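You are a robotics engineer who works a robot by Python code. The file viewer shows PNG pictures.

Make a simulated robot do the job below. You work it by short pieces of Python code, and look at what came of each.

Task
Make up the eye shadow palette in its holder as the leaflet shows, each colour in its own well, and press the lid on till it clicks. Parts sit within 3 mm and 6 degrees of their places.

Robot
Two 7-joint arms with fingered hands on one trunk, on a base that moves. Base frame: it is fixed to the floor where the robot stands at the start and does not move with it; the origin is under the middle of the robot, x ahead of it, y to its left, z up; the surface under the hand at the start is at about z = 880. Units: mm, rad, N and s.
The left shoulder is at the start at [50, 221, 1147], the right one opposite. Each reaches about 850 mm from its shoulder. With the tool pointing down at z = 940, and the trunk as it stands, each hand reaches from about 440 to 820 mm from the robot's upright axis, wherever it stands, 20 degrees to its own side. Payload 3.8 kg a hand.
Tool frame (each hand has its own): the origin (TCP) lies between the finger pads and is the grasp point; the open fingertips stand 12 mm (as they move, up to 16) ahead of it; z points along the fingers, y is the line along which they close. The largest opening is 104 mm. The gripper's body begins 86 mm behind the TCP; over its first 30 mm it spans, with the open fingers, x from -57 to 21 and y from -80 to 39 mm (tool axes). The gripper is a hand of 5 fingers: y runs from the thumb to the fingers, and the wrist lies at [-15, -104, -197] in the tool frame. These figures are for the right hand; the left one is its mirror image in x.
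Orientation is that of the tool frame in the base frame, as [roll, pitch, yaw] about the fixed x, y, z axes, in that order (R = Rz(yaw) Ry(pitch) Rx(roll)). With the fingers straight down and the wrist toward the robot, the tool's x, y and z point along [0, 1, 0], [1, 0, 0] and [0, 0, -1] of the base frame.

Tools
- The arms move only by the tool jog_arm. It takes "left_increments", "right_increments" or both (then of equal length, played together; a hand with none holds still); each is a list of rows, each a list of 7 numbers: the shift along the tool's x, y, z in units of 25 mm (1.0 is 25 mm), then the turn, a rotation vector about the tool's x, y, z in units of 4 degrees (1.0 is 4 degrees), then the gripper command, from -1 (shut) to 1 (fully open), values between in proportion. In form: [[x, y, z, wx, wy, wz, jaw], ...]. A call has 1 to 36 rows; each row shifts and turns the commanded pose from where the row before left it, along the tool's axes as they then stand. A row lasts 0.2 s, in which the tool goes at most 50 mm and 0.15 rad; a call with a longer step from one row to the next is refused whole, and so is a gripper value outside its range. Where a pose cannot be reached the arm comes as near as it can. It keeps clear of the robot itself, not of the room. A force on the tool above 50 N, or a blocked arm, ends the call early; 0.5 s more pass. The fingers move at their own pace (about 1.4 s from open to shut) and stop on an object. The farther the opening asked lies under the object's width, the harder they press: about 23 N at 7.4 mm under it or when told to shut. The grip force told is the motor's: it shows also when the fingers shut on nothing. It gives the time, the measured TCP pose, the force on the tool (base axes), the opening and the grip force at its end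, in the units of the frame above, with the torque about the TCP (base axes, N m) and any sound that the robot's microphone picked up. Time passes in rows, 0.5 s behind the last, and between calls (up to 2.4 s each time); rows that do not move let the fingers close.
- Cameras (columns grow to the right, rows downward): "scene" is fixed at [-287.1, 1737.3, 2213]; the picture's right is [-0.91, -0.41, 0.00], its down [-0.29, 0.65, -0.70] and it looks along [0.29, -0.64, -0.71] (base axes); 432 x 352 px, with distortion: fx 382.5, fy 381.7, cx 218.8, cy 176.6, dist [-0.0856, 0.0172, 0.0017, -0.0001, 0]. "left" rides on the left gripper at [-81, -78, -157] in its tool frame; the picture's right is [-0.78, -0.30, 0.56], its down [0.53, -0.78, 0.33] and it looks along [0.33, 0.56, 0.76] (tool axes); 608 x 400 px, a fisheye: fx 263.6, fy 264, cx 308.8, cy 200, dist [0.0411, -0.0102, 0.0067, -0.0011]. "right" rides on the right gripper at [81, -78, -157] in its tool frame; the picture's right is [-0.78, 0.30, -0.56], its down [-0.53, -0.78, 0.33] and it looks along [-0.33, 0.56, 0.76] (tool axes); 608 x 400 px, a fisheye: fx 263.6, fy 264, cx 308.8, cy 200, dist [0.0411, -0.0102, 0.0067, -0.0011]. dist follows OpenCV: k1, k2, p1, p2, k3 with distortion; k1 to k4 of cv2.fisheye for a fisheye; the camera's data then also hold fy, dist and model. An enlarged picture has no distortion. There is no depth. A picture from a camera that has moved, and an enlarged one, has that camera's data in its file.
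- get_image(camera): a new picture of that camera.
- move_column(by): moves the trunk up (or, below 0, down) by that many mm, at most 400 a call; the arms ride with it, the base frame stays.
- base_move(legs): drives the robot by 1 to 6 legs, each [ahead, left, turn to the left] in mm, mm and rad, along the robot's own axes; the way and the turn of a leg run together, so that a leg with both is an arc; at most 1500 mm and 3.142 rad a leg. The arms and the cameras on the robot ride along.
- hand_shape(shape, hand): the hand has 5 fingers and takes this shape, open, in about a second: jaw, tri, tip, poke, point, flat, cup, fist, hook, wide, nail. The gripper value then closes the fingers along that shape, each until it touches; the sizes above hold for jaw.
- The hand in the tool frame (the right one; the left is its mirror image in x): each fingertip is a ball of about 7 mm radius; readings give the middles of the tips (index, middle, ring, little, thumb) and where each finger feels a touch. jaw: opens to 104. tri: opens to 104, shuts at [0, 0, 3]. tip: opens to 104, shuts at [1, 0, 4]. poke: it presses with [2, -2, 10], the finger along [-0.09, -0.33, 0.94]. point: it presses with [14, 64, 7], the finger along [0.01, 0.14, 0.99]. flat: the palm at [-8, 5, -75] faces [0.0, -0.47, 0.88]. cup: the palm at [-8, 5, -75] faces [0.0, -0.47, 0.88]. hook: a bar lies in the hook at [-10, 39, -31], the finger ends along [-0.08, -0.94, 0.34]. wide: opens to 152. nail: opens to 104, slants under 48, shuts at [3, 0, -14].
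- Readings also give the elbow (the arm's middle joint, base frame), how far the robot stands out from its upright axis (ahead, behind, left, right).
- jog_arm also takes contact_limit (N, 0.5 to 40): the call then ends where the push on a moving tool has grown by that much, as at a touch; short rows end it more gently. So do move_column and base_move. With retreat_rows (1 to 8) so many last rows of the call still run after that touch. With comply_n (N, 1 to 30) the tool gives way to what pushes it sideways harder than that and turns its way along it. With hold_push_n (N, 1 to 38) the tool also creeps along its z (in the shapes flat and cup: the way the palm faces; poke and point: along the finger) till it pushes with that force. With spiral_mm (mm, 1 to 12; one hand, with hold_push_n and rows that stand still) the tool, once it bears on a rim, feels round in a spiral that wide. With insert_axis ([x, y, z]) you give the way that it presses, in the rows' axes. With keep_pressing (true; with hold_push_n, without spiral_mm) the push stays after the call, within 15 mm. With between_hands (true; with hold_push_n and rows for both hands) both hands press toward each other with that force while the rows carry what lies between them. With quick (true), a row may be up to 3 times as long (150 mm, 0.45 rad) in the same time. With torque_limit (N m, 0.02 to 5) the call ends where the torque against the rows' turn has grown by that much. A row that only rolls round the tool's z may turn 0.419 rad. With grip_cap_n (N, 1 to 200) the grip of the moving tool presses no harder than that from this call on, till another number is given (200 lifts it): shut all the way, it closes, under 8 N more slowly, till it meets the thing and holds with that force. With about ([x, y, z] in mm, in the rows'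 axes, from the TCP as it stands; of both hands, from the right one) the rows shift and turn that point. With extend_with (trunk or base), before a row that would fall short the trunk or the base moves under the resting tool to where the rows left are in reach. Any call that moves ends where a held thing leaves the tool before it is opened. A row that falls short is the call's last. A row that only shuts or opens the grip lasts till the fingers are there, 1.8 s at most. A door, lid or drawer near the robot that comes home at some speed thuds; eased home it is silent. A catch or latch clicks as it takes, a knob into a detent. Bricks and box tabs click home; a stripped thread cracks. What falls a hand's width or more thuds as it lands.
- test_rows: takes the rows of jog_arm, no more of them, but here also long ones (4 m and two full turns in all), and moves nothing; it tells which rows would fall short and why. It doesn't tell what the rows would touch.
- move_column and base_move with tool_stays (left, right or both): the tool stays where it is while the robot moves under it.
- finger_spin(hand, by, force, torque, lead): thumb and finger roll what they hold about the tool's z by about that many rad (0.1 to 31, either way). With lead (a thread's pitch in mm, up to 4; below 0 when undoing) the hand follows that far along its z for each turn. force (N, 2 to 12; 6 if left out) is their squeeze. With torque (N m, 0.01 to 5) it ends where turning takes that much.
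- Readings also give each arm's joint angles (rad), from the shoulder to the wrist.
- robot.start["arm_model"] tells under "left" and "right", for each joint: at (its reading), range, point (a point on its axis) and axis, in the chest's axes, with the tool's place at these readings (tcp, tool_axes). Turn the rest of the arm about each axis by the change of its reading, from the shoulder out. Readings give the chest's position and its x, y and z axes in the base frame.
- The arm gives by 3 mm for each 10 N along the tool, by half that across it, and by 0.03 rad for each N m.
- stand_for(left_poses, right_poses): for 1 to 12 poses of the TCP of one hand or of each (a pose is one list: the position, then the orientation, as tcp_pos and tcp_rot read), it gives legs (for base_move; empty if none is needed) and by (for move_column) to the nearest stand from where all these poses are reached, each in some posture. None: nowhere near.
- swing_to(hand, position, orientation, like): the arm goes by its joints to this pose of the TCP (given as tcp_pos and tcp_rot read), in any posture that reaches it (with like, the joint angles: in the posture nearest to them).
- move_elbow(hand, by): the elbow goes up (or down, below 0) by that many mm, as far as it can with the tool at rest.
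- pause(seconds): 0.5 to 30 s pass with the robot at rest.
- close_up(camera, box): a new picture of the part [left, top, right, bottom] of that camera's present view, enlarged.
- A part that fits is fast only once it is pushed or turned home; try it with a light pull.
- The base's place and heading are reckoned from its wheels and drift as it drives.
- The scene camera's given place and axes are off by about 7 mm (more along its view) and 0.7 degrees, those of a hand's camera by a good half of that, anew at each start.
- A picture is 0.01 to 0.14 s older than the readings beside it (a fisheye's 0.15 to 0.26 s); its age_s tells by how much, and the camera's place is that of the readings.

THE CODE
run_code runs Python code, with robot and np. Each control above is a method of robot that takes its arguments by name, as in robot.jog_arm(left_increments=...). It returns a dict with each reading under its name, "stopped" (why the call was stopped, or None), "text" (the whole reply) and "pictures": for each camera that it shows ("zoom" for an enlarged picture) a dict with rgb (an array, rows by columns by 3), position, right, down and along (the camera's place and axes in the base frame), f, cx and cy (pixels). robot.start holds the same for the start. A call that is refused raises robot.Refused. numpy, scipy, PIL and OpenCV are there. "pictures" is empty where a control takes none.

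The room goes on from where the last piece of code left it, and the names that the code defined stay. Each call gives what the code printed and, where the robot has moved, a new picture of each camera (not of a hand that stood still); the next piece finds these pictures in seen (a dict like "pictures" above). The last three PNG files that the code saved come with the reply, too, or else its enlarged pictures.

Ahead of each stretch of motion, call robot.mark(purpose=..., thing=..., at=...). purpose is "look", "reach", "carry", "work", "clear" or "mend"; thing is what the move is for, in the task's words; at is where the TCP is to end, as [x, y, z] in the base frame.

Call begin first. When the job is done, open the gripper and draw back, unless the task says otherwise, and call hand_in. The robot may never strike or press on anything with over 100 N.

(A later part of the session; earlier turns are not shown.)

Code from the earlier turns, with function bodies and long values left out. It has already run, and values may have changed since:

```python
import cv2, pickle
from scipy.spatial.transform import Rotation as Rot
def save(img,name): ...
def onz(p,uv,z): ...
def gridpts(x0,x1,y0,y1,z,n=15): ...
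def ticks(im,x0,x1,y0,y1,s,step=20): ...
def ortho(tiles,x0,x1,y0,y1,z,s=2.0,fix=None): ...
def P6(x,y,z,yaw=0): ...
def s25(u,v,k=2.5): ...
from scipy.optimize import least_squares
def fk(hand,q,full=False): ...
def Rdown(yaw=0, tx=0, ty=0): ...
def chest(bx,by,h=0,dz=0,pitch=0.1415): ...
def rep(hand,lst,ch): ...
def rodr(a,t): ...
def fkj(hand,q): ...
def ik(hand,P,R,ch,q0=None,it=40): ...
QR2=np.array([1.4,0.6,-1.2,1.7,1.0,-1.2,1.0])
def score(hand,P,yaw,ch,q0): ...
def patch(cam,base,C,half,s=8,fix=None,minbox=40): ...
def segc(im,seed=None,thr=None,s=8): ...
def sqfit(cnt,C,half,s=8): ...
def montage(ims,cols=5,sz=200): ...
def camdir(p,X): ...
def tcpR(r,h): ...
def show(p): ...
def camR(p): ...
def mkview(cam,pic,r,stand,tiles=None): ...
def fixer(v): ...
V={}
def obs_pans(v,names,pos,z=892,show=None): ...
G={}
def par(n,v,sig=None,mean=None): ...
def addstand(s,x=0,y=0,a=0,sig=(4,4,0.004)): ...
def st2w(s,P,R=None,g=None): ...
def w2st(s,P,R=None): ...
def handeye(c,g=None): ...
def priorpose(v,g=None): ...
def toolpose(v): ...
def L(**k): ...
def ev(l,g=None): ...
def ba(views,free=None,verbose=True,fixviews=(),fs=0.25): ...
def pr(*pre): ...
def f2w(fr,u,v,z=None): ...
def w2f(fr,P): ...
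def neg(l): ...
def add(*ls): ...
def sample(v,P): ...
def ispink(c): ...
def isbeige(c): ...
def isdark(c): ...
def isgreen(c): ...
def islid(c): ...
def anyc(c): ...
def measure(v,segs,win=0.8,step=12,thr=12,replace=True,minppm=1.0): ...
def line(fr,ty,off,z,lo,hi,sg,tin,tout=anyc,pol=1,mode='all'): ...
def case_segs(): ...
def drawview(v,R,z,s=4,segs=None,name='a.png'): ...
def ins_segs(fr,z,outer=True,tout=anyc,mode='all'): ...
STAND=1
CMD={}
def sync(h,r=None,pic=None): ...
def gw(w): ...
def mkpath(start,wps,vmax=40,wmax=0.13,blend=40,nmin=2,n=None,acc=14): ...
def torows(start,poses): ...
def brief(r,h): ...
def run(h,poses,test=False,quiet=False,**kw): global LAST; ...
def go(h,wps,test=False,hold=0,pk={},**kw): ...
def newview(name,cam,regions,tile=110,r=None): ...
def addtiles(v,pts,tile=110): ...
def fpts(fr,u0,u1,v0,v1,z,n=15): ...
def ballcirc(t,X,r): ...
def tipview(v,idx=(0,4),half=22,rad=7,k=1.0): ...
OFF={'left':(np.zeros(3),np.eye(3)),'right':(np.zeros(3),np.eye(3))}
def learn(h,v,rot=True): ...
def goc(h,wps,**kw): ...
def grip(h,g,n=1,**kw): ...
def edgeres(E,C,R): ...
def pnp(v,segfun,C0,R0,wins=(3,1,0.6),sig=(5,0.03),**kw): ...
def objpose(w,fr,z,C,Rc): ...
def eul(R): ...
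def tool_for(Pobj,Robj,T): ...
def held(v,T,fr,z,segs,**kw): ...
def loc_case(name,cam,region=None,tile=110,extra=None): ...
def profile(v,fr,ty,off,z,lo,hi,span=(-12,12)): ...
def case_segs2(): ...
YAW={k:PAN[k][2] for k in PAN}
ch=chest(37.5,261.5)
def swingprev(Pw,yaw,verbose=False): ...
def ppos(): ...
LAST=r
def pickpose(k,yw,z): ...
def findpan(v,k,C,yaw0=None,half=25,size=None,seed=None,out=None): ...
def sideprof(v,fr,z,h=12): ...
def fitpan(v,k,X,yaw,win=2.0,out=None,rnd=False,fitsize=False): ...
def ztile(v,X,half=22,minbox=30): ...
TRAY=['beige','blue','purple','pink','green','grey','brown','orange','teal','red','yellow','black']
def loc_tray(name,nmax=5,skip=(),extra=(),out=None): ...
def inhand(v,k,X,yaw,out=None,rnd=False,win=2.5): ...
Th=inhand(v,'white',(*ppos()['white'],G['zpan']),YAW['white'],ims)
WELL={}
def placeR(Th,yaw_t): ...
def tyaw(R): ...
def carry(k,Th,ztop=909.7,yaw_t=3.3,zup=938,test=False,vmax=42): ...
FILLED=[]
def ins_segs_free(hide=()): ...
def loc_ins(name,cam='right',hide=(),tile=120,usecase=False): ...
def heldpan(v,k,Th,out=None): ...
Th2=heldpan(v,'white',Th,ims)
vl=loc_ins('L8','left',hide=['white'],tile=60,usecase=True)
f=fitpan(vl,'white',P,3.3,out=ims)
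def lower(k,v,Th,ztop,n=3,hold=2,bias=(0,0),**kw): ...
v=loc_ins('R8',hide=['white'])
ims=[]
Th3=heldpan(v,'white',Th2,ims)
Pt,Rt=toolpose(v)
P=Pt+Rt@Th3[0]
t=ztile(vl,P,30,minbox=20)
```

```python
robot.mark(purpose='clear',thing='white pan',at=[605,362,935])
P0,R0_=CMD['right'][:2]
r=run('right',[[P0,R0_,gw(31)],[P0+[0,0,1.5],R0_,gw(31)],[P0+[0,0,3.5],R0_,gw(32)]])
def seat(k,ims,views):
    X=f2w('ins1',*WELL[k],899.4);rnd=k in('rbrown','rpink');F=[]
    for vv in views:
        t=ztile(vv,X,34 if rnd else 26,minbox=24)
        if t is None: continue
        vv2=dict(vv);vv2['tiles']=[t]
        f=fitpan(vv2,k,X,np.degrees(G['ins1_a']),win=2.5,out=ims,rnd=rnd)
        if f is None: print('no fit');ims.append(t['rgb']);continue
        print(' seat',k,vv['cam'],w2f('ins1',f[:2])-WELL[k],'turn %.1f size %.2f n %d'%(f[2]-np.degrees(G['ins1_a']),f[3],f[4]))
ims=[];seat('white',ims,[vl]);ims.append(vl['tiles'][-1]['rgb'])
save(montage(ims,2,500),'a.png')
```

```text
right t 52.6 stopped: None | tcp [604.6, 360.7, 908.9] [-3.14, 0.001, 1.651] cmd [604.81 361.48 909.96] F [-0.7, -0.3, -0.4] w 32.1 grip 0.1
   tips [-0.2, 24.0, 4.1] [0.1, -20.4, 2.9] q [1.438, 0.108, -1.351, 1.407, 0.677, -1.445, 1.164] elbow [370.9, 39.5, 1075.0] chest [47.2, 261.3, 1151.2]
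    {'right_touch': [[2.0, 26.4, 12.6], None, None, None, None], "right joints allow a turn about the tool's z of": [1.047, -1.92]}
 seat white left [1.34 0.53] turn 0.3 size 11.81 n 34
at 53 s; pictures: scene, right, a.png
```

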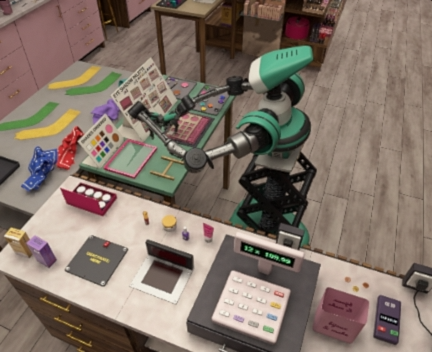

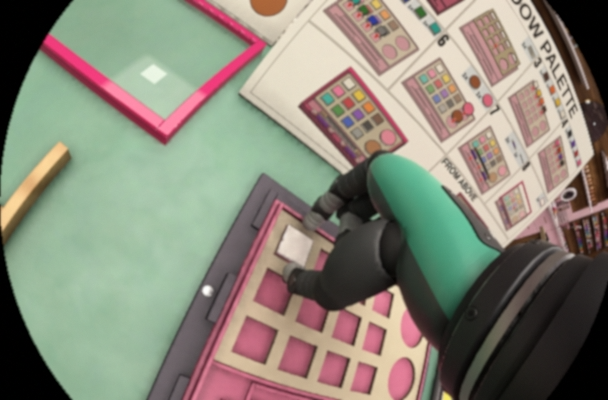

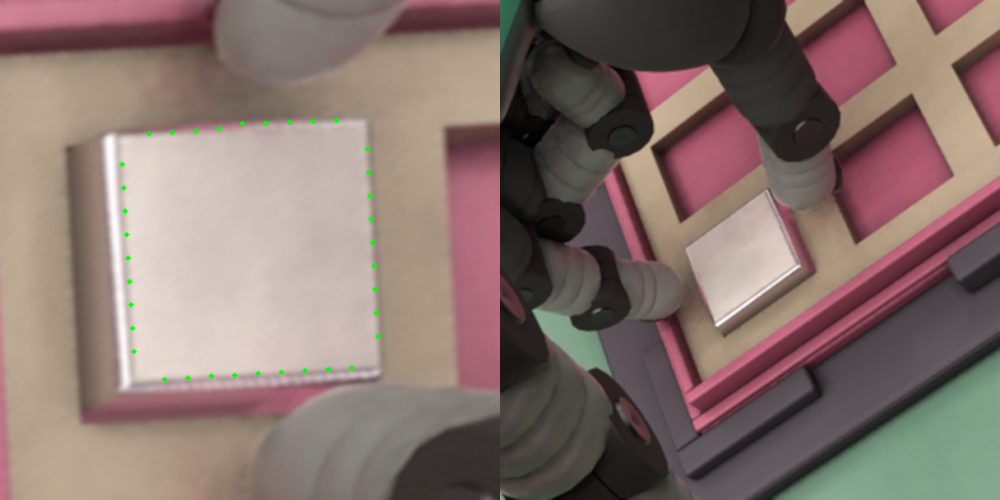

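```python
FILLED.append('white')
print('left rim',profile(V['R0'],'tray',1,135,891,-10,0,(-8,8)))
RIM=dict(near=-90.5,far=92.3,right=-137.5,left=134.5)
def sqdist(k,X):
    d=w2f('p'+k,X);q=np.abs(d)-12.5
    return np.linalg.norm(np.maximum(q,0))+min(max(q),0)
def clearance(k,yw,others,w=35,shift=(0,0)):
    e=np.array([np.cos(np.radians(yw)),np.sin(np.radians(yw))]);n=np.array([-e[1],e[0]]);c=np.array(ppos()[k])+shift[0]*n+shift[1]*e;out=[]
    for off,rad in ((w/2+7,7.2),(-(w/2+7.7),7.8)):
        X=c+off*e;u,vv=w2f('tray',X)
        ds={'near':u-RIM['near'],'far':RIM['far']-u,'right':vv-RIM['right'],'left':RIM['left']-vv}
        ds.update({o:sqdist(o,X) for o in others})
        m=min(ds,key=ds.get);out.append((m,round(ds[m]-rad,1)))
    return out
order=['yellow','orange','brown','pink','red','purple','black','teal','green','blue','grey']
rem=order+['beige']
for k in order:
    rem.remove(k)
    for m in (-1,0,1):
        yw=YAW[k]+90*m
        if -75<yw<125: print(k,round(yw,1),clearance(k,yw,rem),round(score('right',np.r_[ppos()[k],897],yw,ch,QR2),2))
```

```text
left rim [(np.float64(-4.0), -12, 'z if on face: 875.47'), (np.float64(-3.6), -10, 'z if on face: 877.08'), (np.float64(-3.35), -10, 'z if on face: 878.08'), (np.float64(-2.9), -10, 'z if on face: 879.87'), (np.float64(-2.35), -9, 'z if on face: 882.03'), (np.float64(-1.9), -9, 'z if on face: 883.78'), (np.float64(0.75), 49, 'z if on face: 893.78'), (np.float64(3.6), -49, 'z if on face: 903.97'), (np.float64(4.1), 60, 'z if on face: 905.70')]
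yellow 5.5 [('left', np.float64(12.4)), ('left', np.float64(13.7))] 0.42
yellow 95.5 [('left', np.float64(-11.1)), ('teal', np.float64(6.8))] 0.62
orange -45.5 [('teal', np.float64(18.7)), ('black', np.float64(11.8))] 0.37
orange 44.5 [('teal', np.float64(8.9)), ('black', np.float64(24.0))] 0.53
brown -60.9 [('far', np.float64(3.0)), ('grey', np.float64(13.2))] 0.39
brown 29.1 [('far', np.float64(-8.4)), ('grey', np.float64(12.7))] 0.93
brown 119.1 [('grey', np.float64(14.2)), ('far', np.float64(2.1))] 0.13
pink -1.2 [('far', np.float64(-2.5)), ('beige', np.float64(16.9))] 0.8
pink 88.8 [('far', np.float64(20.1)), ('green', np.float64(10.9))] 0.43
red 4.6 [('far', np.float64(-11.4)), ('teal', np.float64(-0.5))] 0.74
red 94.6 [('far', np.float64(13.6)), ('far', np.float64(11.9))] 0.5
purple -24.0 [('blue', np.float64(14.2)), ('near', np.float64(-8.0))] 0.21
purple 66.0 [('near', np.float64(26.2)), ('near', np.float64(2.9))] 0.64
black 2.4 [('near', np.float64(34.1)), ('near', np.float64(-16.2))] 0.15
black 92.4 [('near', np.float64(10.0)), ('near', np.float64(8.7))] 0.67
teal -61.1 [('grey', np.float64(5.8)), ('left', np.float64(33.4))] 0.4
teal 28.9 [('far', np.float64(39.1)), ('grey', np.float64(17.9))] 0.63
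teal 118.9 [('left', np.float64(34.7)), ('grey', np.float64(4.7))] 0.39
green -25.8 [('far', np.float64(-2.4)), ('right', np.float64(35.6))] 0.83
green 64.2 [('far', np.float64(7.1)), ('right', np.float64(1.3))] 0.61
blue -7.8 [('beige', np.float64(17.1)), ('near', np.float64(-2.1))] 0.3
blue 82.2 [('near', np.float64(27.9)), ('near', np.float64(17.8))] 0.69
grey -6.4 [('far', np.float64(35.0)), ('beige', np.float64(56.8))] 0.55
grey 83.6 [('far', np.float64(55.0)), ('beige', np.float64(28.6))] 0.62
at 53 s; pictures: none, as the robot has not moved
```

```python
RIM['left']=135.7
PY=dict(yellow=5.5,orange=44.5,brown=-60.9,pink=88.8,red=94.6,purple=66,black=92.4,teal=28.9,green=64.2,blue=82.2,grey=-6.4)
PIN=np.array([0.5,1.2,0.])
CNT=[10]
def vn(p='R'):
    CNT[0]+=1;return p+str(CNT[0])
def approach(k,w=36,zh=911,zup=936,test=False):
    P0,R0_=st2w(STAND,*CMD['right'][:2]);Pw,Rw=pickpose(k,PY[k],zh)
    if not test: robot.mark(purpose='reach',thing=k+' pan',at=[round(Pw[0]),round(Pw[1]),897])
    return go('right',[(np.r_[P0[:2],zup],R0_,gw(w)),(np.r_[Pw[:2],zup+4],Rw,gw(w)),(Pw,Rw,gw(w))],pk=dict(vmax=46,acc=11,blend=22,wmax=0.14),hold=2,test=test)
def aim(k,ims,nmax=4,extra=()):
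    rnd=k in('rbrown','rpink')
    v=loc_tray(vn(),nmax,skip=(k,),extra=extra)
    X=(*ppos()[k],G['zpan']);ztile(v,X,36 if rnd else 26)
    f=fitpan(v,k,X,YAW[k],win=2.5,out=ims,rnd=rnd)
    if f is None or f[4]<16:
        print('PAN NOT FOUND',f);ims.append(v['tiles'][-1]['rgb']);return v,None
    print(k,'seen',f,'vs map',f[:2]-ppos()[k])
    return v,f
def pick(k,v,f,w=36,dz=3.85,cap=5,shift=(0,0)):
    global LAST
    rnd=k in('rbrown','rpink')
    learn('right',v,rot=True);Pt,Rt=toolpose(v)
    a=0 if rnd else (f[2]-tyaw(Rt)+45)%90-45
    if abs(a)<0.5: a=0
    Rn=rodr([0,0,1],np.radians(a))@Rt
    Pn=np.r_[f[:2],G['zpan']+dz]-Rn@(PIN+[shift[0],shift[1],0])*[1,1,0]
    ps=[]
    for fxy,fz in [(0.6,0.22),(1,0.6),(1,0.88),(1,1)]:
        p=np.r_[Pt[:2]+(Pn[:2]-Pt[:2])*fxy,Pt[2]+(Pn[2]-Pt[2])*fz];R=rodr([0,0,1],np.radians(a)*fxy)@Rt
        ps.append([*w2st(STAND,p+OFF['right'][0],OFF['right'][1]@R),gw(w)])
    r=run('right',ps)
    if r['stopped'] or abs(r['right_ft_force'][2])>3.5: print('CHECK');return None
    r=grip('right',-1,n=2,grip_cap_n=cap)
    v2=loc_tray(vn(),3,skip=(k,),extra=())
    ims2=[];T=inhand(v2,k,np.r_[f[:2],G['zpan']],f[2],ims2,rnd)
    if ims2: IMS.append(ims2[0])
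    return T
r=approach('yellow')
IMS=[];v,f=aim('yellow',IMS)
if f is not None: Th=pick('yellow',v,f)
save(montage(IMS,3,400),'a.png')
```

```text
right t 55.6 stopped: None | tcp [545.0, 79.5, 910.1] [3.14, -0.002, 1.667] cmd [546.24  78.57 911.  ] F [0.2, 0.0, -0.3] w 36.6 grip 0.0
   tips [-0.1, 25.1, 4.1] [-0.8, -26.4, 1.7] q [1.243, 1.068, -1.168, 2.112, 0.862, -1.269, 0.944] elbow [237.5, -201.7, 1082.5] chest [47.2, 261.2, 1151.4]
    {'left_mean force': [-0.21, 0.61, 0.15], 'right_mean force': [0.5, 0.03, -0.41], "right joints allow a turn about the tool's z of": [2.094, -3.665]}
loc ['black'] shift [ 0.14 -0.35  0.21] res 0.02 tool [545.82  79.08 910.51]
yellow seen [547.28  78.88   5.83  11.91  33.     0.03] vs map [-0.11 -0.3 ]
right cmd-actual [ 0.42 -0.51  0.49] [-0.12  0.08 -0.01]
right t 56.7 stopped: None | tcp [547.2, 78.2, 896.7] [-3.141, -0.002, 1.667] cmd [546.55  77.76 897.28] F [-0.8, -0.8, -0.1] w 36.6 grip 0.0
   tips [-0.1, 25.1, 4.1] [-0.8, -26.4, 1.7] q [1.216, 1.068, -1.18, 2.101, 0.834, -1.241, 0.949] elbow [237.8, -200.4, 1076.1] chest [47.3, 261.2, 1151.4]
    {"right joints allow a turn about the tool's z of": [2.094, -3.665]}
right t 58.2 stopped: None | tcp [547.2, 78.2, 897.0] [3.14, 0.0, 1.667] cmd [546.55  77.76 897.28] F [0.0, -0.8, 0.7] w 20.6 grip 5.0
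   tips [-0.4, 17.8, 4.2] [-0.1, -18.9, 2.1] q [1.218, 1.068, -1.178, 2.101, 0.834, -1.241, 0.949] elbow [237.8, -200.4, 1076.1] chest [47.2, 261.3, 1151.4]
    {'left_mean force': [-0.23, -0.02, -0.08], 'right_mean force': [-0.07, 0.27, 0.1], 'right_touch': [[0.2, 13.0, 4.9], None, None, None, [-0.2, -12.9, 5.4]], "right joints allow a turn about the tool's z of": [2.094, -3.665]}
loc: no pans
yellow fit [547.19  79.38   5.01  11.93  27.     0.01] in tool [ 0.87 -0.32  4.13] yaw in tool 0.501594361694174
at 58 s; pictures: scene, right, a.png
```

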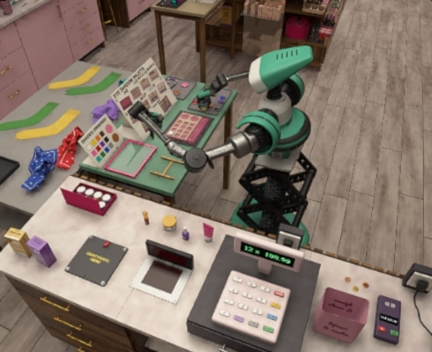

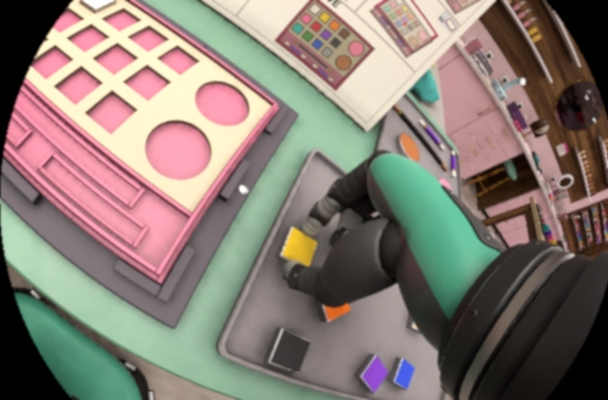

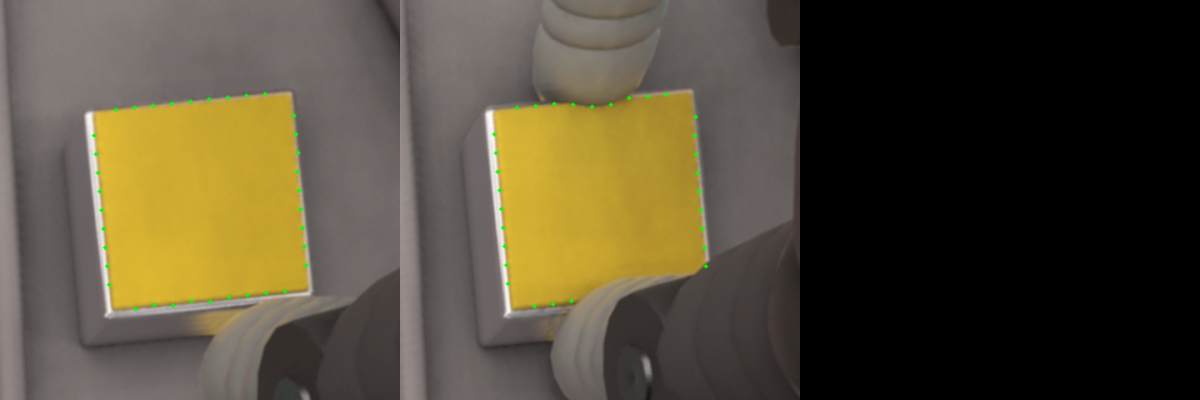

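```python
TRAY.remove('yellow')
robot.mark(purpose='carry',thing='yellow pan',at=[608,325,907])
P0,R0_=CMD['right'][:2]
r=run('right',[[P0+[0,0,z],R0_,-1] for z in (4,11,16,16)])
v=newview(vn(),'right',[]);Pt,Rt=toolpose(v);IMS=[]
T=inhand(v,'yellow',Pt+Rt@Th[0],5,IMS);save(IMS[0],'a.png')
```

```text
right t 59.2 stopped: None | tcp [546.4, 78.6, 913.1] [3.14, 0.0, 1.667] cmd [546.55  77.76 913.28] F [-0.6, -0.1, 0.1] w 20.7 grip 4.8
   tips [-0.4, 17.8, 4.2] [-0.1, -18.9, 2.1] q [1.269, 1.075, -1.189, 2.11, 0.874, -1.262, 0.946] elbow [239.6, -204.4, 1084.8] chest [47.4, 261.2, 1151.2]
    {'right_touch': [[0.3, 12.7, 4.4], None, None, None, [0.3, -13.0, 5.3]], "right joints allow a turn about the tool's z of": [2.443, -3.665]}
yellow fit [547.    79.15   4.75  11.94  26.     0.03] in tool [ 0.84 -0.31  4.13] yaw in tool 0.7571604184157934
at 59 s; pictures: scene, right, a.png
```

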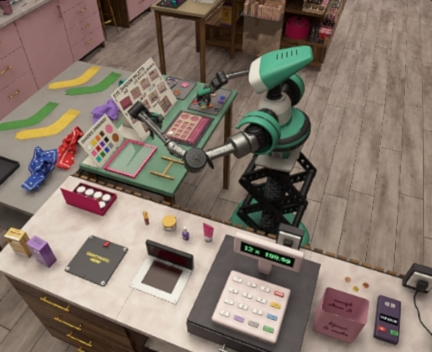

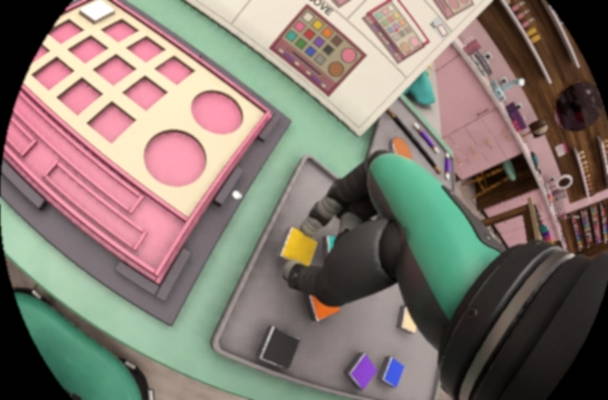

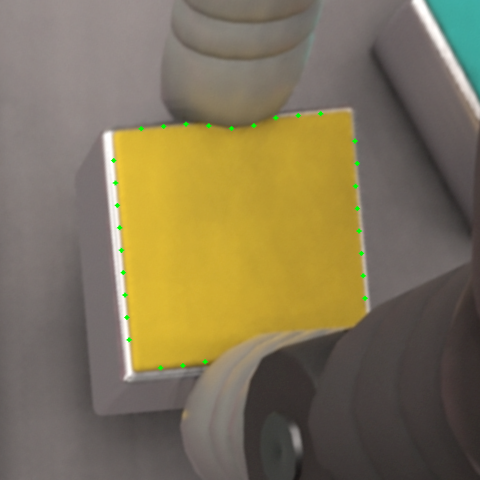

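```python
def offs(v,k,T):
    Pt,Rt=toolpose(v);P=Pt+Rt@T[0];d=w2f('ins1',P)-WELL[k]
    a=0 if k in('rbrown','rpink') else (tyaw(Rt@T[1])-np.degrees(G['ins1_a'])+45)%90-45
    return d,a,P
def leftcheck(k,P,ims):
    rnd=k in('rbrown','rpink')
    t=ztile(vl,P,34 if rnd else 28,minbox=20);vv=dict(vl);vv['tiles']=[t]
    f=fitpan(vv,k,P,3.3,rnd=rnd);ims.append(t['rgb'])
    print('  left cam:',None if f is None else (f[:2]-P[:2],f[2:]))
def place(k,Th,ztop=903.2,usecase=False):
    global VH
    v=loc_ins(vn(),hide=[k],usecase=usecase)
    T=heldpan(v,k,Th,IMS)
    if np.linalg.norm(T[0]-Th[0])>1.5: print('SLIPPED?');VH=v;return T,False
    r=lower(k,v,T,ztop)
    v=loc_ins(vn(),hide=[k],usecase=usecase);VH=v
    T=heldpan(v,k,T,IMS);d,a,P=offs(v,k,T);leftcheck(k,P,IMS)
    ok=np.abs(d).max()+abs(a)*0.22<0.72 and P[2]<ztop+1.2
    print('OK' if ok else 'NOT YET')
    return T,ok
Th=T
r=carry('yellow',Th);IMS=[]
Th,ok=place('yellow',Th)
save(montage(IMS,3,400),'a.png')
```

```text
right t 62.3 stopped: None | tcp [608.4, 325.2, 914.5] [3.14, -0.003, 1.645] cmd [608.97 324.8  913.83] F [0.3, -0.4, 0.7] w 20.7 grip 4.8
   tips [-0.4, 17.8, 4.2] [-0.1, -18.9, 2.1] q [1.417, 0.216, -1.321, 1.501, 0.681, -1.449, 1.14] elbow [367.4, 6.5, 1068.4] chest [47.1, 261.3, 1152.6]
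    {'left_mean force': [-0.1, 0.04, -0.37], 'right_mean force': [0.11, 0.03, 0.07], 'right_touch': [[-0.4, 13.2, 3.9], None, None, None, [-0.2, -13.2, 4.4]], "right joints allow a turn about the tool's z of": [1.396, -1.92]}
loc 70 0.023 [-0.77  0.22 -0.27] [-0.03  0.05  0.24]
yellow fit [607.68 327.12   3.71  11.9   26.     0.01] in tool [ 0.93 -0.25  4.13] yaw in tool 0.7859254701988334
  -> yellow: offset from well [-0.83  1.55], turn 0.37, top z 909.26; moved in hand [0.09 0.05 0.  ]
right cmd-actual [ 0.96 -1.4   0.44] [-0.15  0.03 -0.4 ]
right t 63.4 stopped: None | tcp [607.7, 322.5, 907.5] [3.141, -0.004, 1.637] cmd [609.88 323.3  907.77] F [0.8, 0.7, 0.2] w 20.7 grip 4.7
   tips [-0.4, 17.8, 4.2] [0.7, -18.7, 3.1] q [1.407, 0.218, -1.325, 1.494, 0.672, -1.44, 1.145] elbow [367.9, 5.8, 1064.6] chest [47.0, 261.3, 1152.6]
    {'left_mean force': [-0.16, 0.22, -0.09], 'right_mean force': [-0.01, 0.33, 0.3], 'right_touch': [[0.1, 12.5, 4.8], None, None, None, [-0.5, -13.0, 4.9]], "right joints allow a turn about the tool's z of": [1.396, -1.92]}
loc 68 0.022 [ 0.16  0.51 -0.12] [-0.03 -0.    0.25]
yellow fit [609.26 324.92   3.08  12.02  25.     0.02] in tool [ 0.86 -0.28  4.13] yaw in tool 0.9559850196384332
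  -> yellow: offset from well [ 0.62 -0.74], turn -0.25, top z 903.21; moved in hand [-0.07 -0.03 -0.  ]
  left cam: (array([ 0.4 , -0.27]), array([ 2.67, 12.3 , 25.  ,  0.05]))
NOT YET
at 63 s; pictures: scene, right, a.png
```

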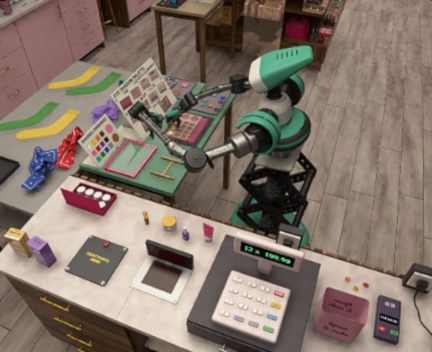

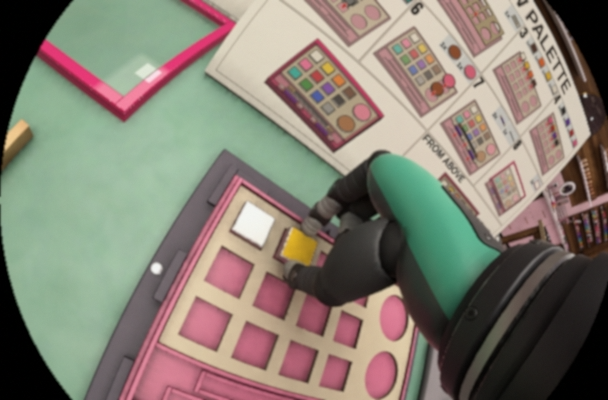

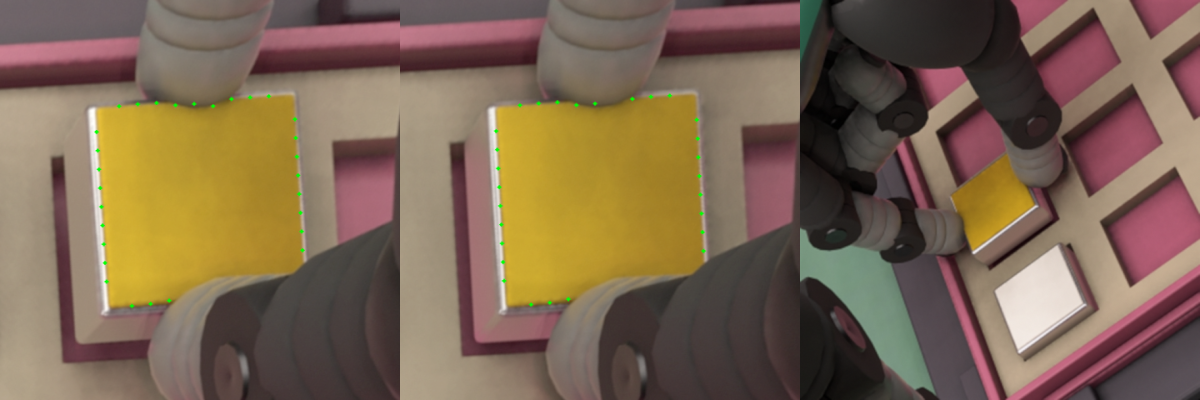

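```python
def nudge(d,dz,hold=1):
    P0,R0_=CMD['right'][:2];e=f2w('ins1',d[0],d[1])-f2w('ins1',0,0)
    p=P0+np.r_[e,dz]
    return run('right',[[p,R0_,-1]]*(1+hold))
def release(k,w=31,up=3.5):
    P0,R0_=CMD['right'][:2]
    robot.mark(purpose='clear',thing=k+' pan',at=[round(P0[0]),round(P0[1]),936])
    r=run('right',[[P0,R0_,gw(w)],[P0+[0,0,up*.45],R0_,gw(w)],[P0+[0,0,up],R0_,gw(w)]])
    seat(k,IMS,[vl]);IMS.append(vl['tiles'][-1]['rgb'])
    return r
d,a,P=offs(VH,'yellow',Th)
r=nudge(-0.4*d,-0.7)
IMS=[]
v=loc_ins(vn(),hide=['yellow']);Th=heldpan(v,'yellow',Th,IMS);d,a,P=offs(v,'yellow',Th)
if np.abs(d).max()<0.85: release('yellow')
save(montage(IMS,3,400),'a.png')
```

```text
right t 63.9 stopped: None | tcp [609.2, 323.6, 907.6] [3.141, -0.004, 1.637] cmd [609.62 323.58 907.07] F [-0.2, -0.6, 0.0] w 20.7 grip 5.3
   tips [-0.4, 17.8, 4.2] [0.7, -18.7, 3.1] q [1.407, 0.218, -1.326, 1.497, 0.67, -1.443, 1.148] elbow [367.9, 5.8, 1064.6] chest [47.1, 261.3, 1152.6]
    {'right_touch': [[0.0, 13.2, 3.6], None, None, None, [0.1, -12.9, 4.8]], "right joints allow a turn about the tool's z of": [1.222, -1.92]}
loc 66 0.02 [ 0.06 -0.34 -0.73] [-0.1  -0.01  0.24]
yellow fit [609.27 324.95   2.97  11.98  27.     0.02] in tool [ 1.01 -0.29  4.13] yaw in tool 1.0634465422510289
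  -> yellow: offset from well [ 0.63 -0.71], turn -0.37, top z 903.11; moved in hand [ 0.14 -0.    0.  ]
right t 66.0 stopped: None | tcp [609.8, 324.0, 910.1] [3.141, -0.004, 1.637] cmd [609.62 323.58 910.57] F [0.5, -0.5, -0.5] w 30.5 grip 0.0
   tips [-0.5, 23.7, 3.5] [1.4, -24.0, 2.1] q [1.412, 0.216, -1.321, 1.496, 0.674, -1.447, 1.145] elbow [367.1, 6.3, 1065.6] chest [47.1, 261.2, 1152.6]
    {"right joints allow a turn about the tool's z of": [1.396, -1.92]}
 seat yellow left [-0.   -0.26] turn -0.6 size 11.96 n 31
at 66 s; pictures: scene, right, a.png
```

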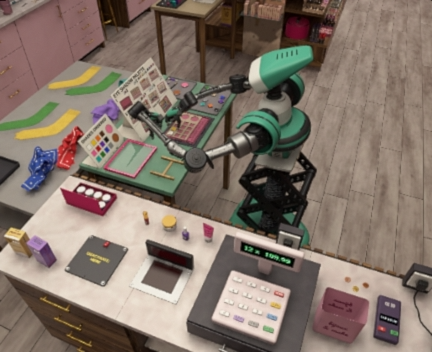

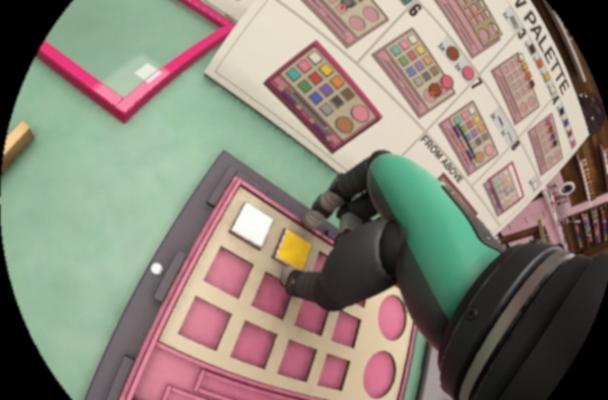

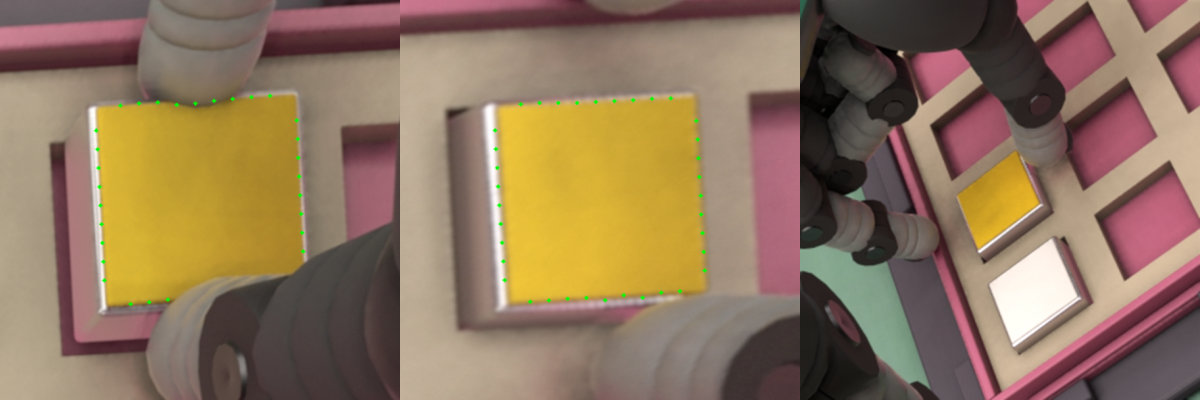

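```python
FILLED.append('yellow')
def refresh_left():
    """re-locate the parked left camera on the holder, and the case/insert from it"""
    global vl
    v=newview(vn('L'),'left',[fpts('case',-110,110,-140,140,892,25)],tile=70)
    v['C'],v['Rc']=vl['C'].copy(),vl['Rc'].copy()
    w=pnp(v,case_segs2(),v['C'],v['Rc'],wins=(1.2,0.7),sig=(0.7,0.001),thr=8)
    print('left loc',w['n'],round(w['med'],3),w['C']-v['C']);v['C'],v['Rc']=w['C'],w['Rc']
    measure(v,ins_segs_free(),win=1.2)
    E=[e for e in v['edges'] if e[0]=='ins1']
    def res(x):
        o=[]
        for e in E:
            d=e[8][:2]-x[:2];u=d[0]*np.cos(x[2])+d[1]*np.sin(x[2])-ev(e[2]);q=-d[0]*np.sin(x[2])+d[1]*np.cos(x[2])-ev(e[3])
            o.append(u if e[1]==0 else q if e[1]==1 else np.hypot(u,q)-ev(e[4]))
        return o
    x0=np.array([G['ins1_x'],G['ins1_y'],G['ins1_a']]);x=least_squares(res,x0,loss='cauchy',f_scale=0.15,x_scale=[1,1,.01]).x
    print('insert moved',x[:2]-x0[:2],round(np.degrees(x[2]-x0[2]),2),'in case',w2f('case',x[:2]),len(E))
    G['ins1_x'],G['ins1_y'],G['ins1_a']=x;vl=v
def lower(k,v,Th,ztop,n=3,hold=2,gain=0.75,**kw):
    learn('right',v,rot=True)
    Pt,Rt=toolpose(v);d,a,P=offs(v,k,Th)
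    Rn=rodr([0,0,1],-np.radians(a))@Rt
    Pn=f2w('ins1',WELL[k][0]+(1-gain)*d[0],WELL[k][1]+(1-gain)*d[1],ztop)-Rn@Th[0]
    ps=[]
    for fxy,fz in [(0.6,0.3),(1,0.72),(1,1)]:
        p=np.r_[Pt[:2]+(Pn[:2]-Pt[:2])*fxy,Pt[2]+(Pn[2]-Pt[2])*fz];R=rodr([0,0,1],-np.radians(a)*fxy)@Rt
        ps.append([*w2st(STAND,p+OFF['right'][0],OFF['right'][1]@R),-1])
    return run('right',ps+[ps[-1]]*hold,**kw)
def place(k,Th,dz=12.9,usecase=False):
    global VH
    v=loc_ins(vn(),hide=[k],usecase=usecase)
    T=heldpan(v,k,Th,IMS)
    if np.linalg.norm(T[0]-Th[0])>1.5: print('SLIPPED?');VH=v;return T,False
    ztop=G['zi1']+dz-T[0][2]
    r=lower(k,v,T,ztop)
    v=loc_ins(vn(),hide=[k],usecase=usecase);VH=v
    T=heldpan(v,k,T,IMS);d,a,P=offs(v,k,T);leftcheck(k,P,IMS)
    ok=np.abs(d).max()+abs(a)*0.22<0.85 and P[2]<ztop+1.2
    print('OK' if ok else 'NOT YET')
    return T,ok
r=approach('orange')
refresh_left()
IMS=[];v,f=aim('orange',IMS)
if f is not None: Th=pick('orange',v,f,dz=3.5)
save(montage(IMS,3,400),'a.png')
```

```text
right t 68.9 stopped: None | tcp [526.0, 31.4, 910.7] [-3.139, -0.001, 2.344] cmd [525.94  31.28 911.  ] F [0.0, -0.1, 0.3] w 33.7 grip 0.0
   tips [0.1, 25.0, 4.3] [0.5, -25.7, 2.9] q [1.182, 1.285, -1.094, 1.99, 1.503, -0.958, -0.129] elbow [186.1, -234.5, 1102.1] chest [46.9, 261.1, 1152.5]
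    {'left_mean force': [0.21, 0.27, 0.26], 'right_mean force': [0.14, 0.21, -0.06], "right joints allow a turn about the tool's z of": [2.793, -2.967]}
left loc 139 0.1 [-0.06 -0.52 -0.28]
insert moved [ 0.42 -0.35] -0.21 in case [20.43 -0.17] 102
loc ['black', 'purple'] shift [ 0.73 -0.08  0.49] res 0.06 tool [525.91  31.54 910.33]
orange seen [526.26  32.51  44.42  11.97  36.     0.01] vs map [-0.18  0.03]
right cmd-actual [ 0.02 -0.26  0.67] [ 0.07 -0.13  0.19]
right t 70.0 stopped: None | tcp [526.0, 30.9, 896.5] [-3.139, -0.001, 2.344] cmd [525.78  31.06 897.1 ] F [-0.5, -0.3, -0.2] w 33.7 grip 0.0
   tips [0.1, 25.0, 4.3] [0.5, -25.7, 2.9] q [1.157, 1.283, -1.105, 1.986, 1.484, -0.93, -0.133] elbow [188.0, -230.4, 1098.7] chest [47.0, 261.1, 1152.5]
    {"right joints allow a turn about the tool's z of": [2.793, -2.967]}
right t 71.5 stopped: None | tcp [526.0, 30.9, 896.8] [-3.139, -0.001, 2.344] cmd [525.78  31.06 897.1 ] F [-0.3, -0.6, 2.1] w 18.7 grip 4.8
   tips [-0.2, 17.2, 4.5] [0.1, -19.7, 2.1] q [1.159, 1.283, -1.105, 1.986, 1.484, -0.93, -0.133] elbow [188.0, -230.4, 1098.7] chest [47.0, 261.1, 1152.5]
    {'left_mean force': [0.16, -0.07, 0.07], 'right_mean force': [0.11, 0.06, 0.1], 'right_touch': [[-0.6, 11.6, 4.9], None, None, None, [-0.4, -14.1, 4.9]], "right joints allow a turn about the tool's z of": [2.793, -2.967]}
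loc ['black'] shift [ 0.09 -0.19  0.01] res 0.01 tool [525.89  31.47 896.68]
orange fit [524.55  31.22  44.14  11.94  28.     0.04] in tool [ 0.75 -1.13  3.75] yaw in tool 0.16483294009449878
at 72 s; pictures: scene, right, a.png
```

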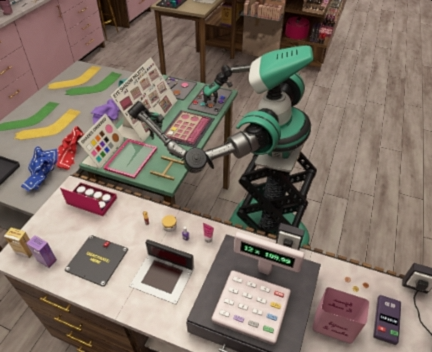

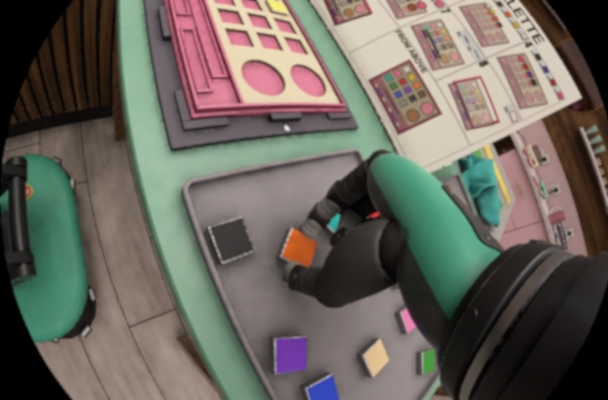

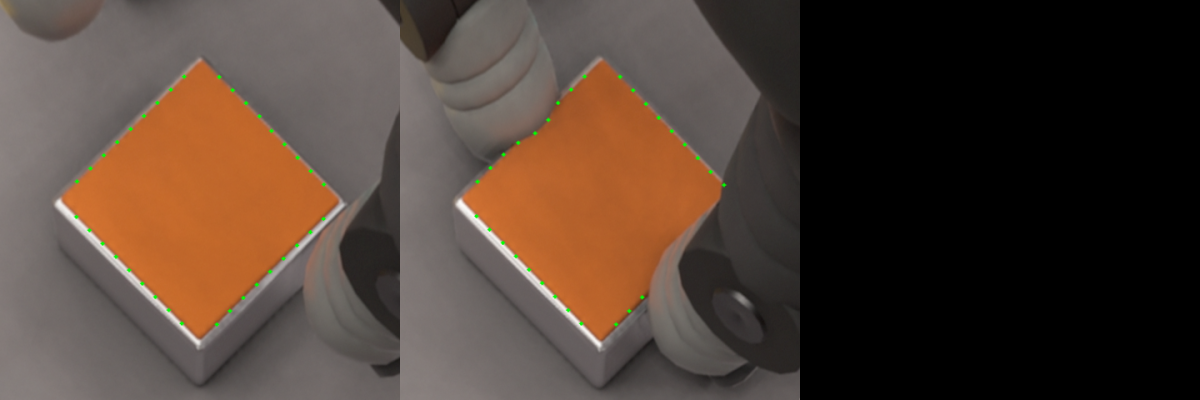

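```python
PIN=np.array([0.5,0.0,0.])
def deliver(k,Th,**kw):
    if k in TRAY: TRAY.remove(k)
    r=carry(k,Th)
    if r['stopped']: return Th,False
    T,ok=place(k,Th,**kw)
    if ok: release(k)
    return T,ok
IMS=[];Th,ok=deliver('orange',Th)
save(montage(IMS,3,400),'a.png')
```

```text
right t 73.8 stopped: stopped in row 10 (right hand): the held thing left the tool; the commanded pose is now the measured one | tcp [574.1, 179.6, 940.9] [-3.134, -0.002, 1.925] cmd [612.4  287.51 913.45] F [-0.4, 0.5, -0.2] w 4.1 grip 0.0
   tips [1.3, 7.2, 4.7] [-0.4, -12.3, 2.7] q [1.351, 0.75, -1.187, 1.904, 0.942, -1.299, 0.74] elbow [307.1, -138.9, 1077.3] chest [45.0, 258.6, 1154.1]
    {"right joints allow a turn about the tool's z of": [2.618, -3.142]}
STOPPED stopped in row 10 (right hand): the held thing left the tool; the commanded pose is now the measured one
Traceback (most recent call last):
  File "code57", line 11, in <module>
    save(montage(IMS,3,400),'a.png')
    ~~~~^^^^^^^^^^^^^^^^^^^^^^^^^^^^
  File "code2", line 13, in save
    Image.fromarray(np.asarray(img).astype(np.uint8)).save(name)
    ~~~~~~~~~~~~~~~~~~~~~~~~~~~~~~~~~~~~~~~~~~~~~~~~~~~~~~^^^^^^
ValueError: cannot write empty image
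at 74 s; pictures: scene, right
```

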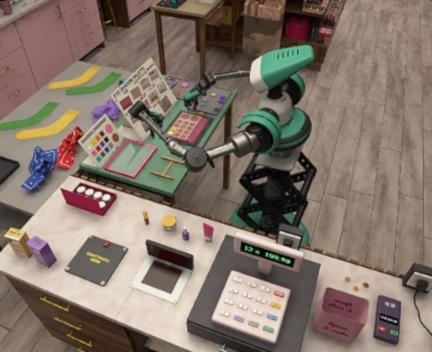

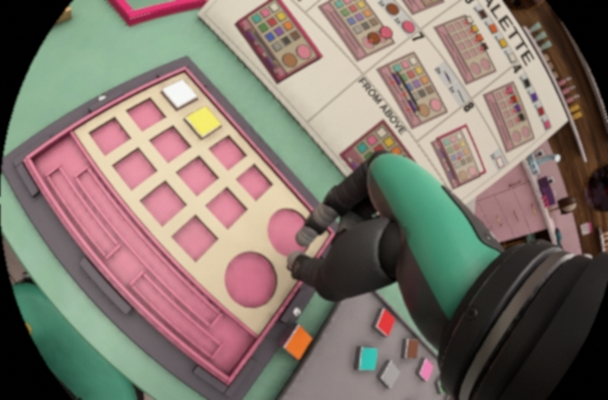

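```python
print(r['text'][-600:])
v=loc_ins(vn(),usecase=True);VD=v
X=onz(fixer(v)(v['pic']),np.array([297.,342]),890);print(X)
t=ztile(v,X,45)
vs=newview(vn('S'),'scene',[]);t2=ztile(vs,X,50,minbox=30)
t3=ztile(vl,X,45,minbox=25)
save(np.hstack([t['rgb'],t3['rgb']]),'a.png');save(cv2.resize(t2['rgb'],None,fx=2,fy=2,interpolation=cv2.INTER_CUBIC),'b.png')
Rr=(X[0]-45,X[0]+45,X[1]-45,X[1]+45)
save(np.hstack([ticks(ortho(vv['tiles'],*Rr,890,5,fixer(vv)),*Rr,5,10) for vv in (v,dict(vl,tiles=[t3]),vs)]),'c.png')
```

```text
_width: 33.7
right_grip_force: 0.0
right_shape: tip
right_fingertips: [[0.1, 25.0, 4.3], [-9.2, -4.0, -47.4], [-25.2, -6.3, -54.5], [-35.4, -7.8, -62.3], [0.5, -25.7, 2.9]]
right_joint angles: [1.182, 1.285, -1.094, 1.99, 1.503, -0.958, -0.129]
right_elbow: [186.1, -234.5, 1102.1]
right joints allow a turn about the tool's z of: [2.793, -2.967]
trunk travel left (down, up): [-225.0, 232.0]
robot x, y, heading: [37.5, 261.6, 0.003]
stands out: [586.0, 348.0, 514.0, 566.0]
chest position: [46.9, 261.1, 1152.5]
chest axes: [[0.99, -0.0006, -0.1411], [0.0006, 1.0, 0.0001], [0.1411, -0.0002, 0.99]]
few edges 0
few edges 7
loc None 9 [0. 0. 0.] [0. 0. 0.]
[535.05 111.25 890.  ]
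at 74 s; pictures: a.png, b.png, c.png
```

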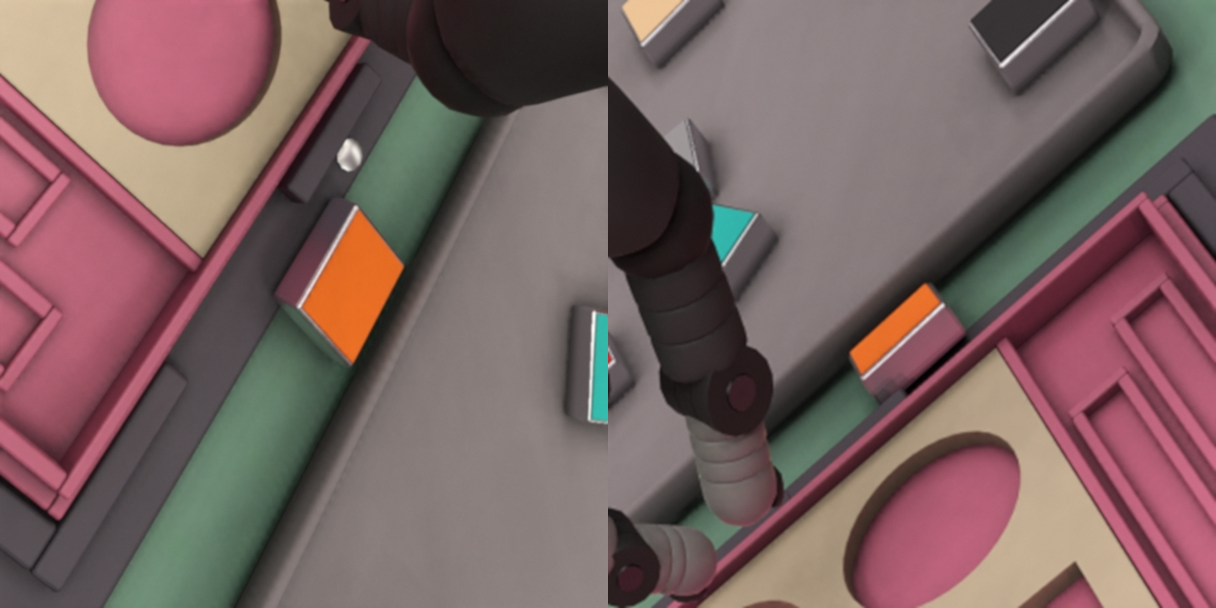

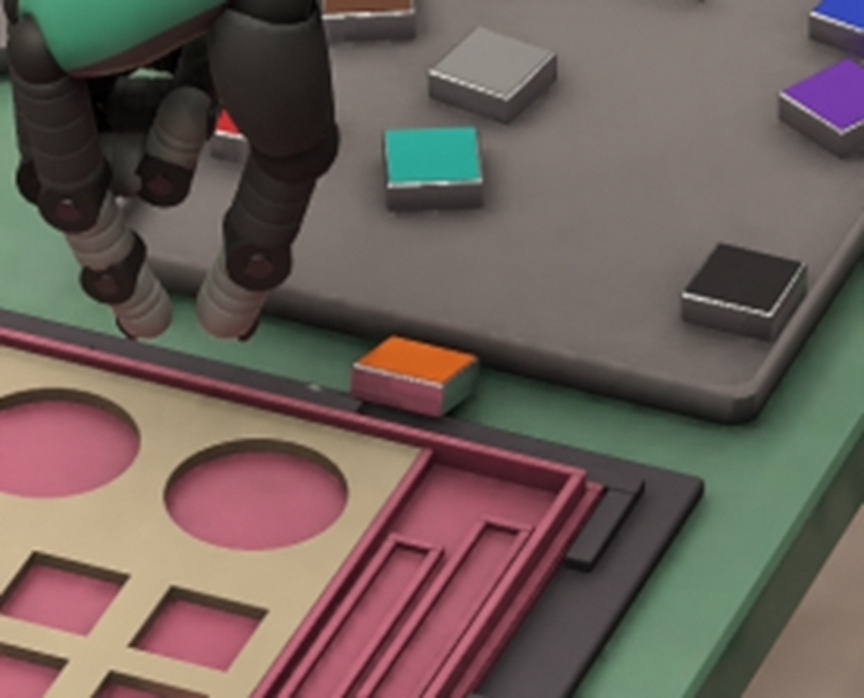

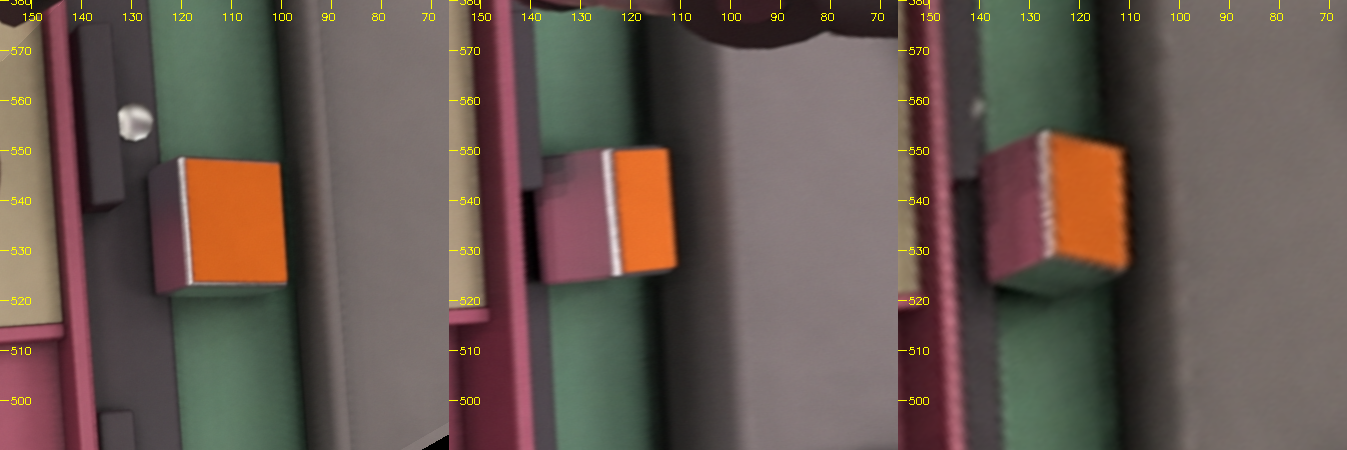

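```python
r=robot.pause(seconds=1.0);LAST=r;sync('right');CMD['right'][2]=-1;brief(r,'right')
v=loc_ins(vn(),usecase=True);VD=v
X=np.array([535,122,892.])
t=ztile(v,X,45)
vs=newview(vn('S'),'scene',[]);t2=ztile(vs,X,50,minbox=30)
t3=ztile(vl,X,45,minbox=25)
save(np.hstack([t['rgb'],t3['rgb']]),'a.png');save(cv2.resize(t2['rgb'],None,fx=2,fy=2,interpolation=cv2.INTER_CUBIC),'b.png')
Rr=(X[0]-45,X[0]+45,X[1]-45,X[1]+45)
save(np.hstack([ticks(ortho(vv['tiles'],*Rr,892,5,fixer(vv)),*Rr,5,10) for vv in (v,dict(vl,tiles=[t3]),vs)]),'c.png')
```

```text
right t 74.8 stopped: None | tcp [575.9, 179.9, 939.9] [-3.134, -0.002, 1.925] cmd [575.9 179.9 939.9] F [-0.2, 0.2, 0.2] w 0.0 grip 4.8
   tips [1.5, 3.0, 4.2] [0.3, -7.1, 2.8] q [1.349, 0.756, -1.183, 1.906, 0.944, -1.295, 0.738] elbow [306.9, -138.6, 1075.1] chest [46.4, 261.2, 1153.4]
    {'left_mean force': [-0.09, 0.06, 0.11], 'right_mean force': [0.16, 0.07, -0.22]}
loc 257 0.116 [-0.05  0.04 -0.03] [-0.01 -0.    0.1 ]
at 75 s; pictures: scene, right, a.png, b.png, c.png
```

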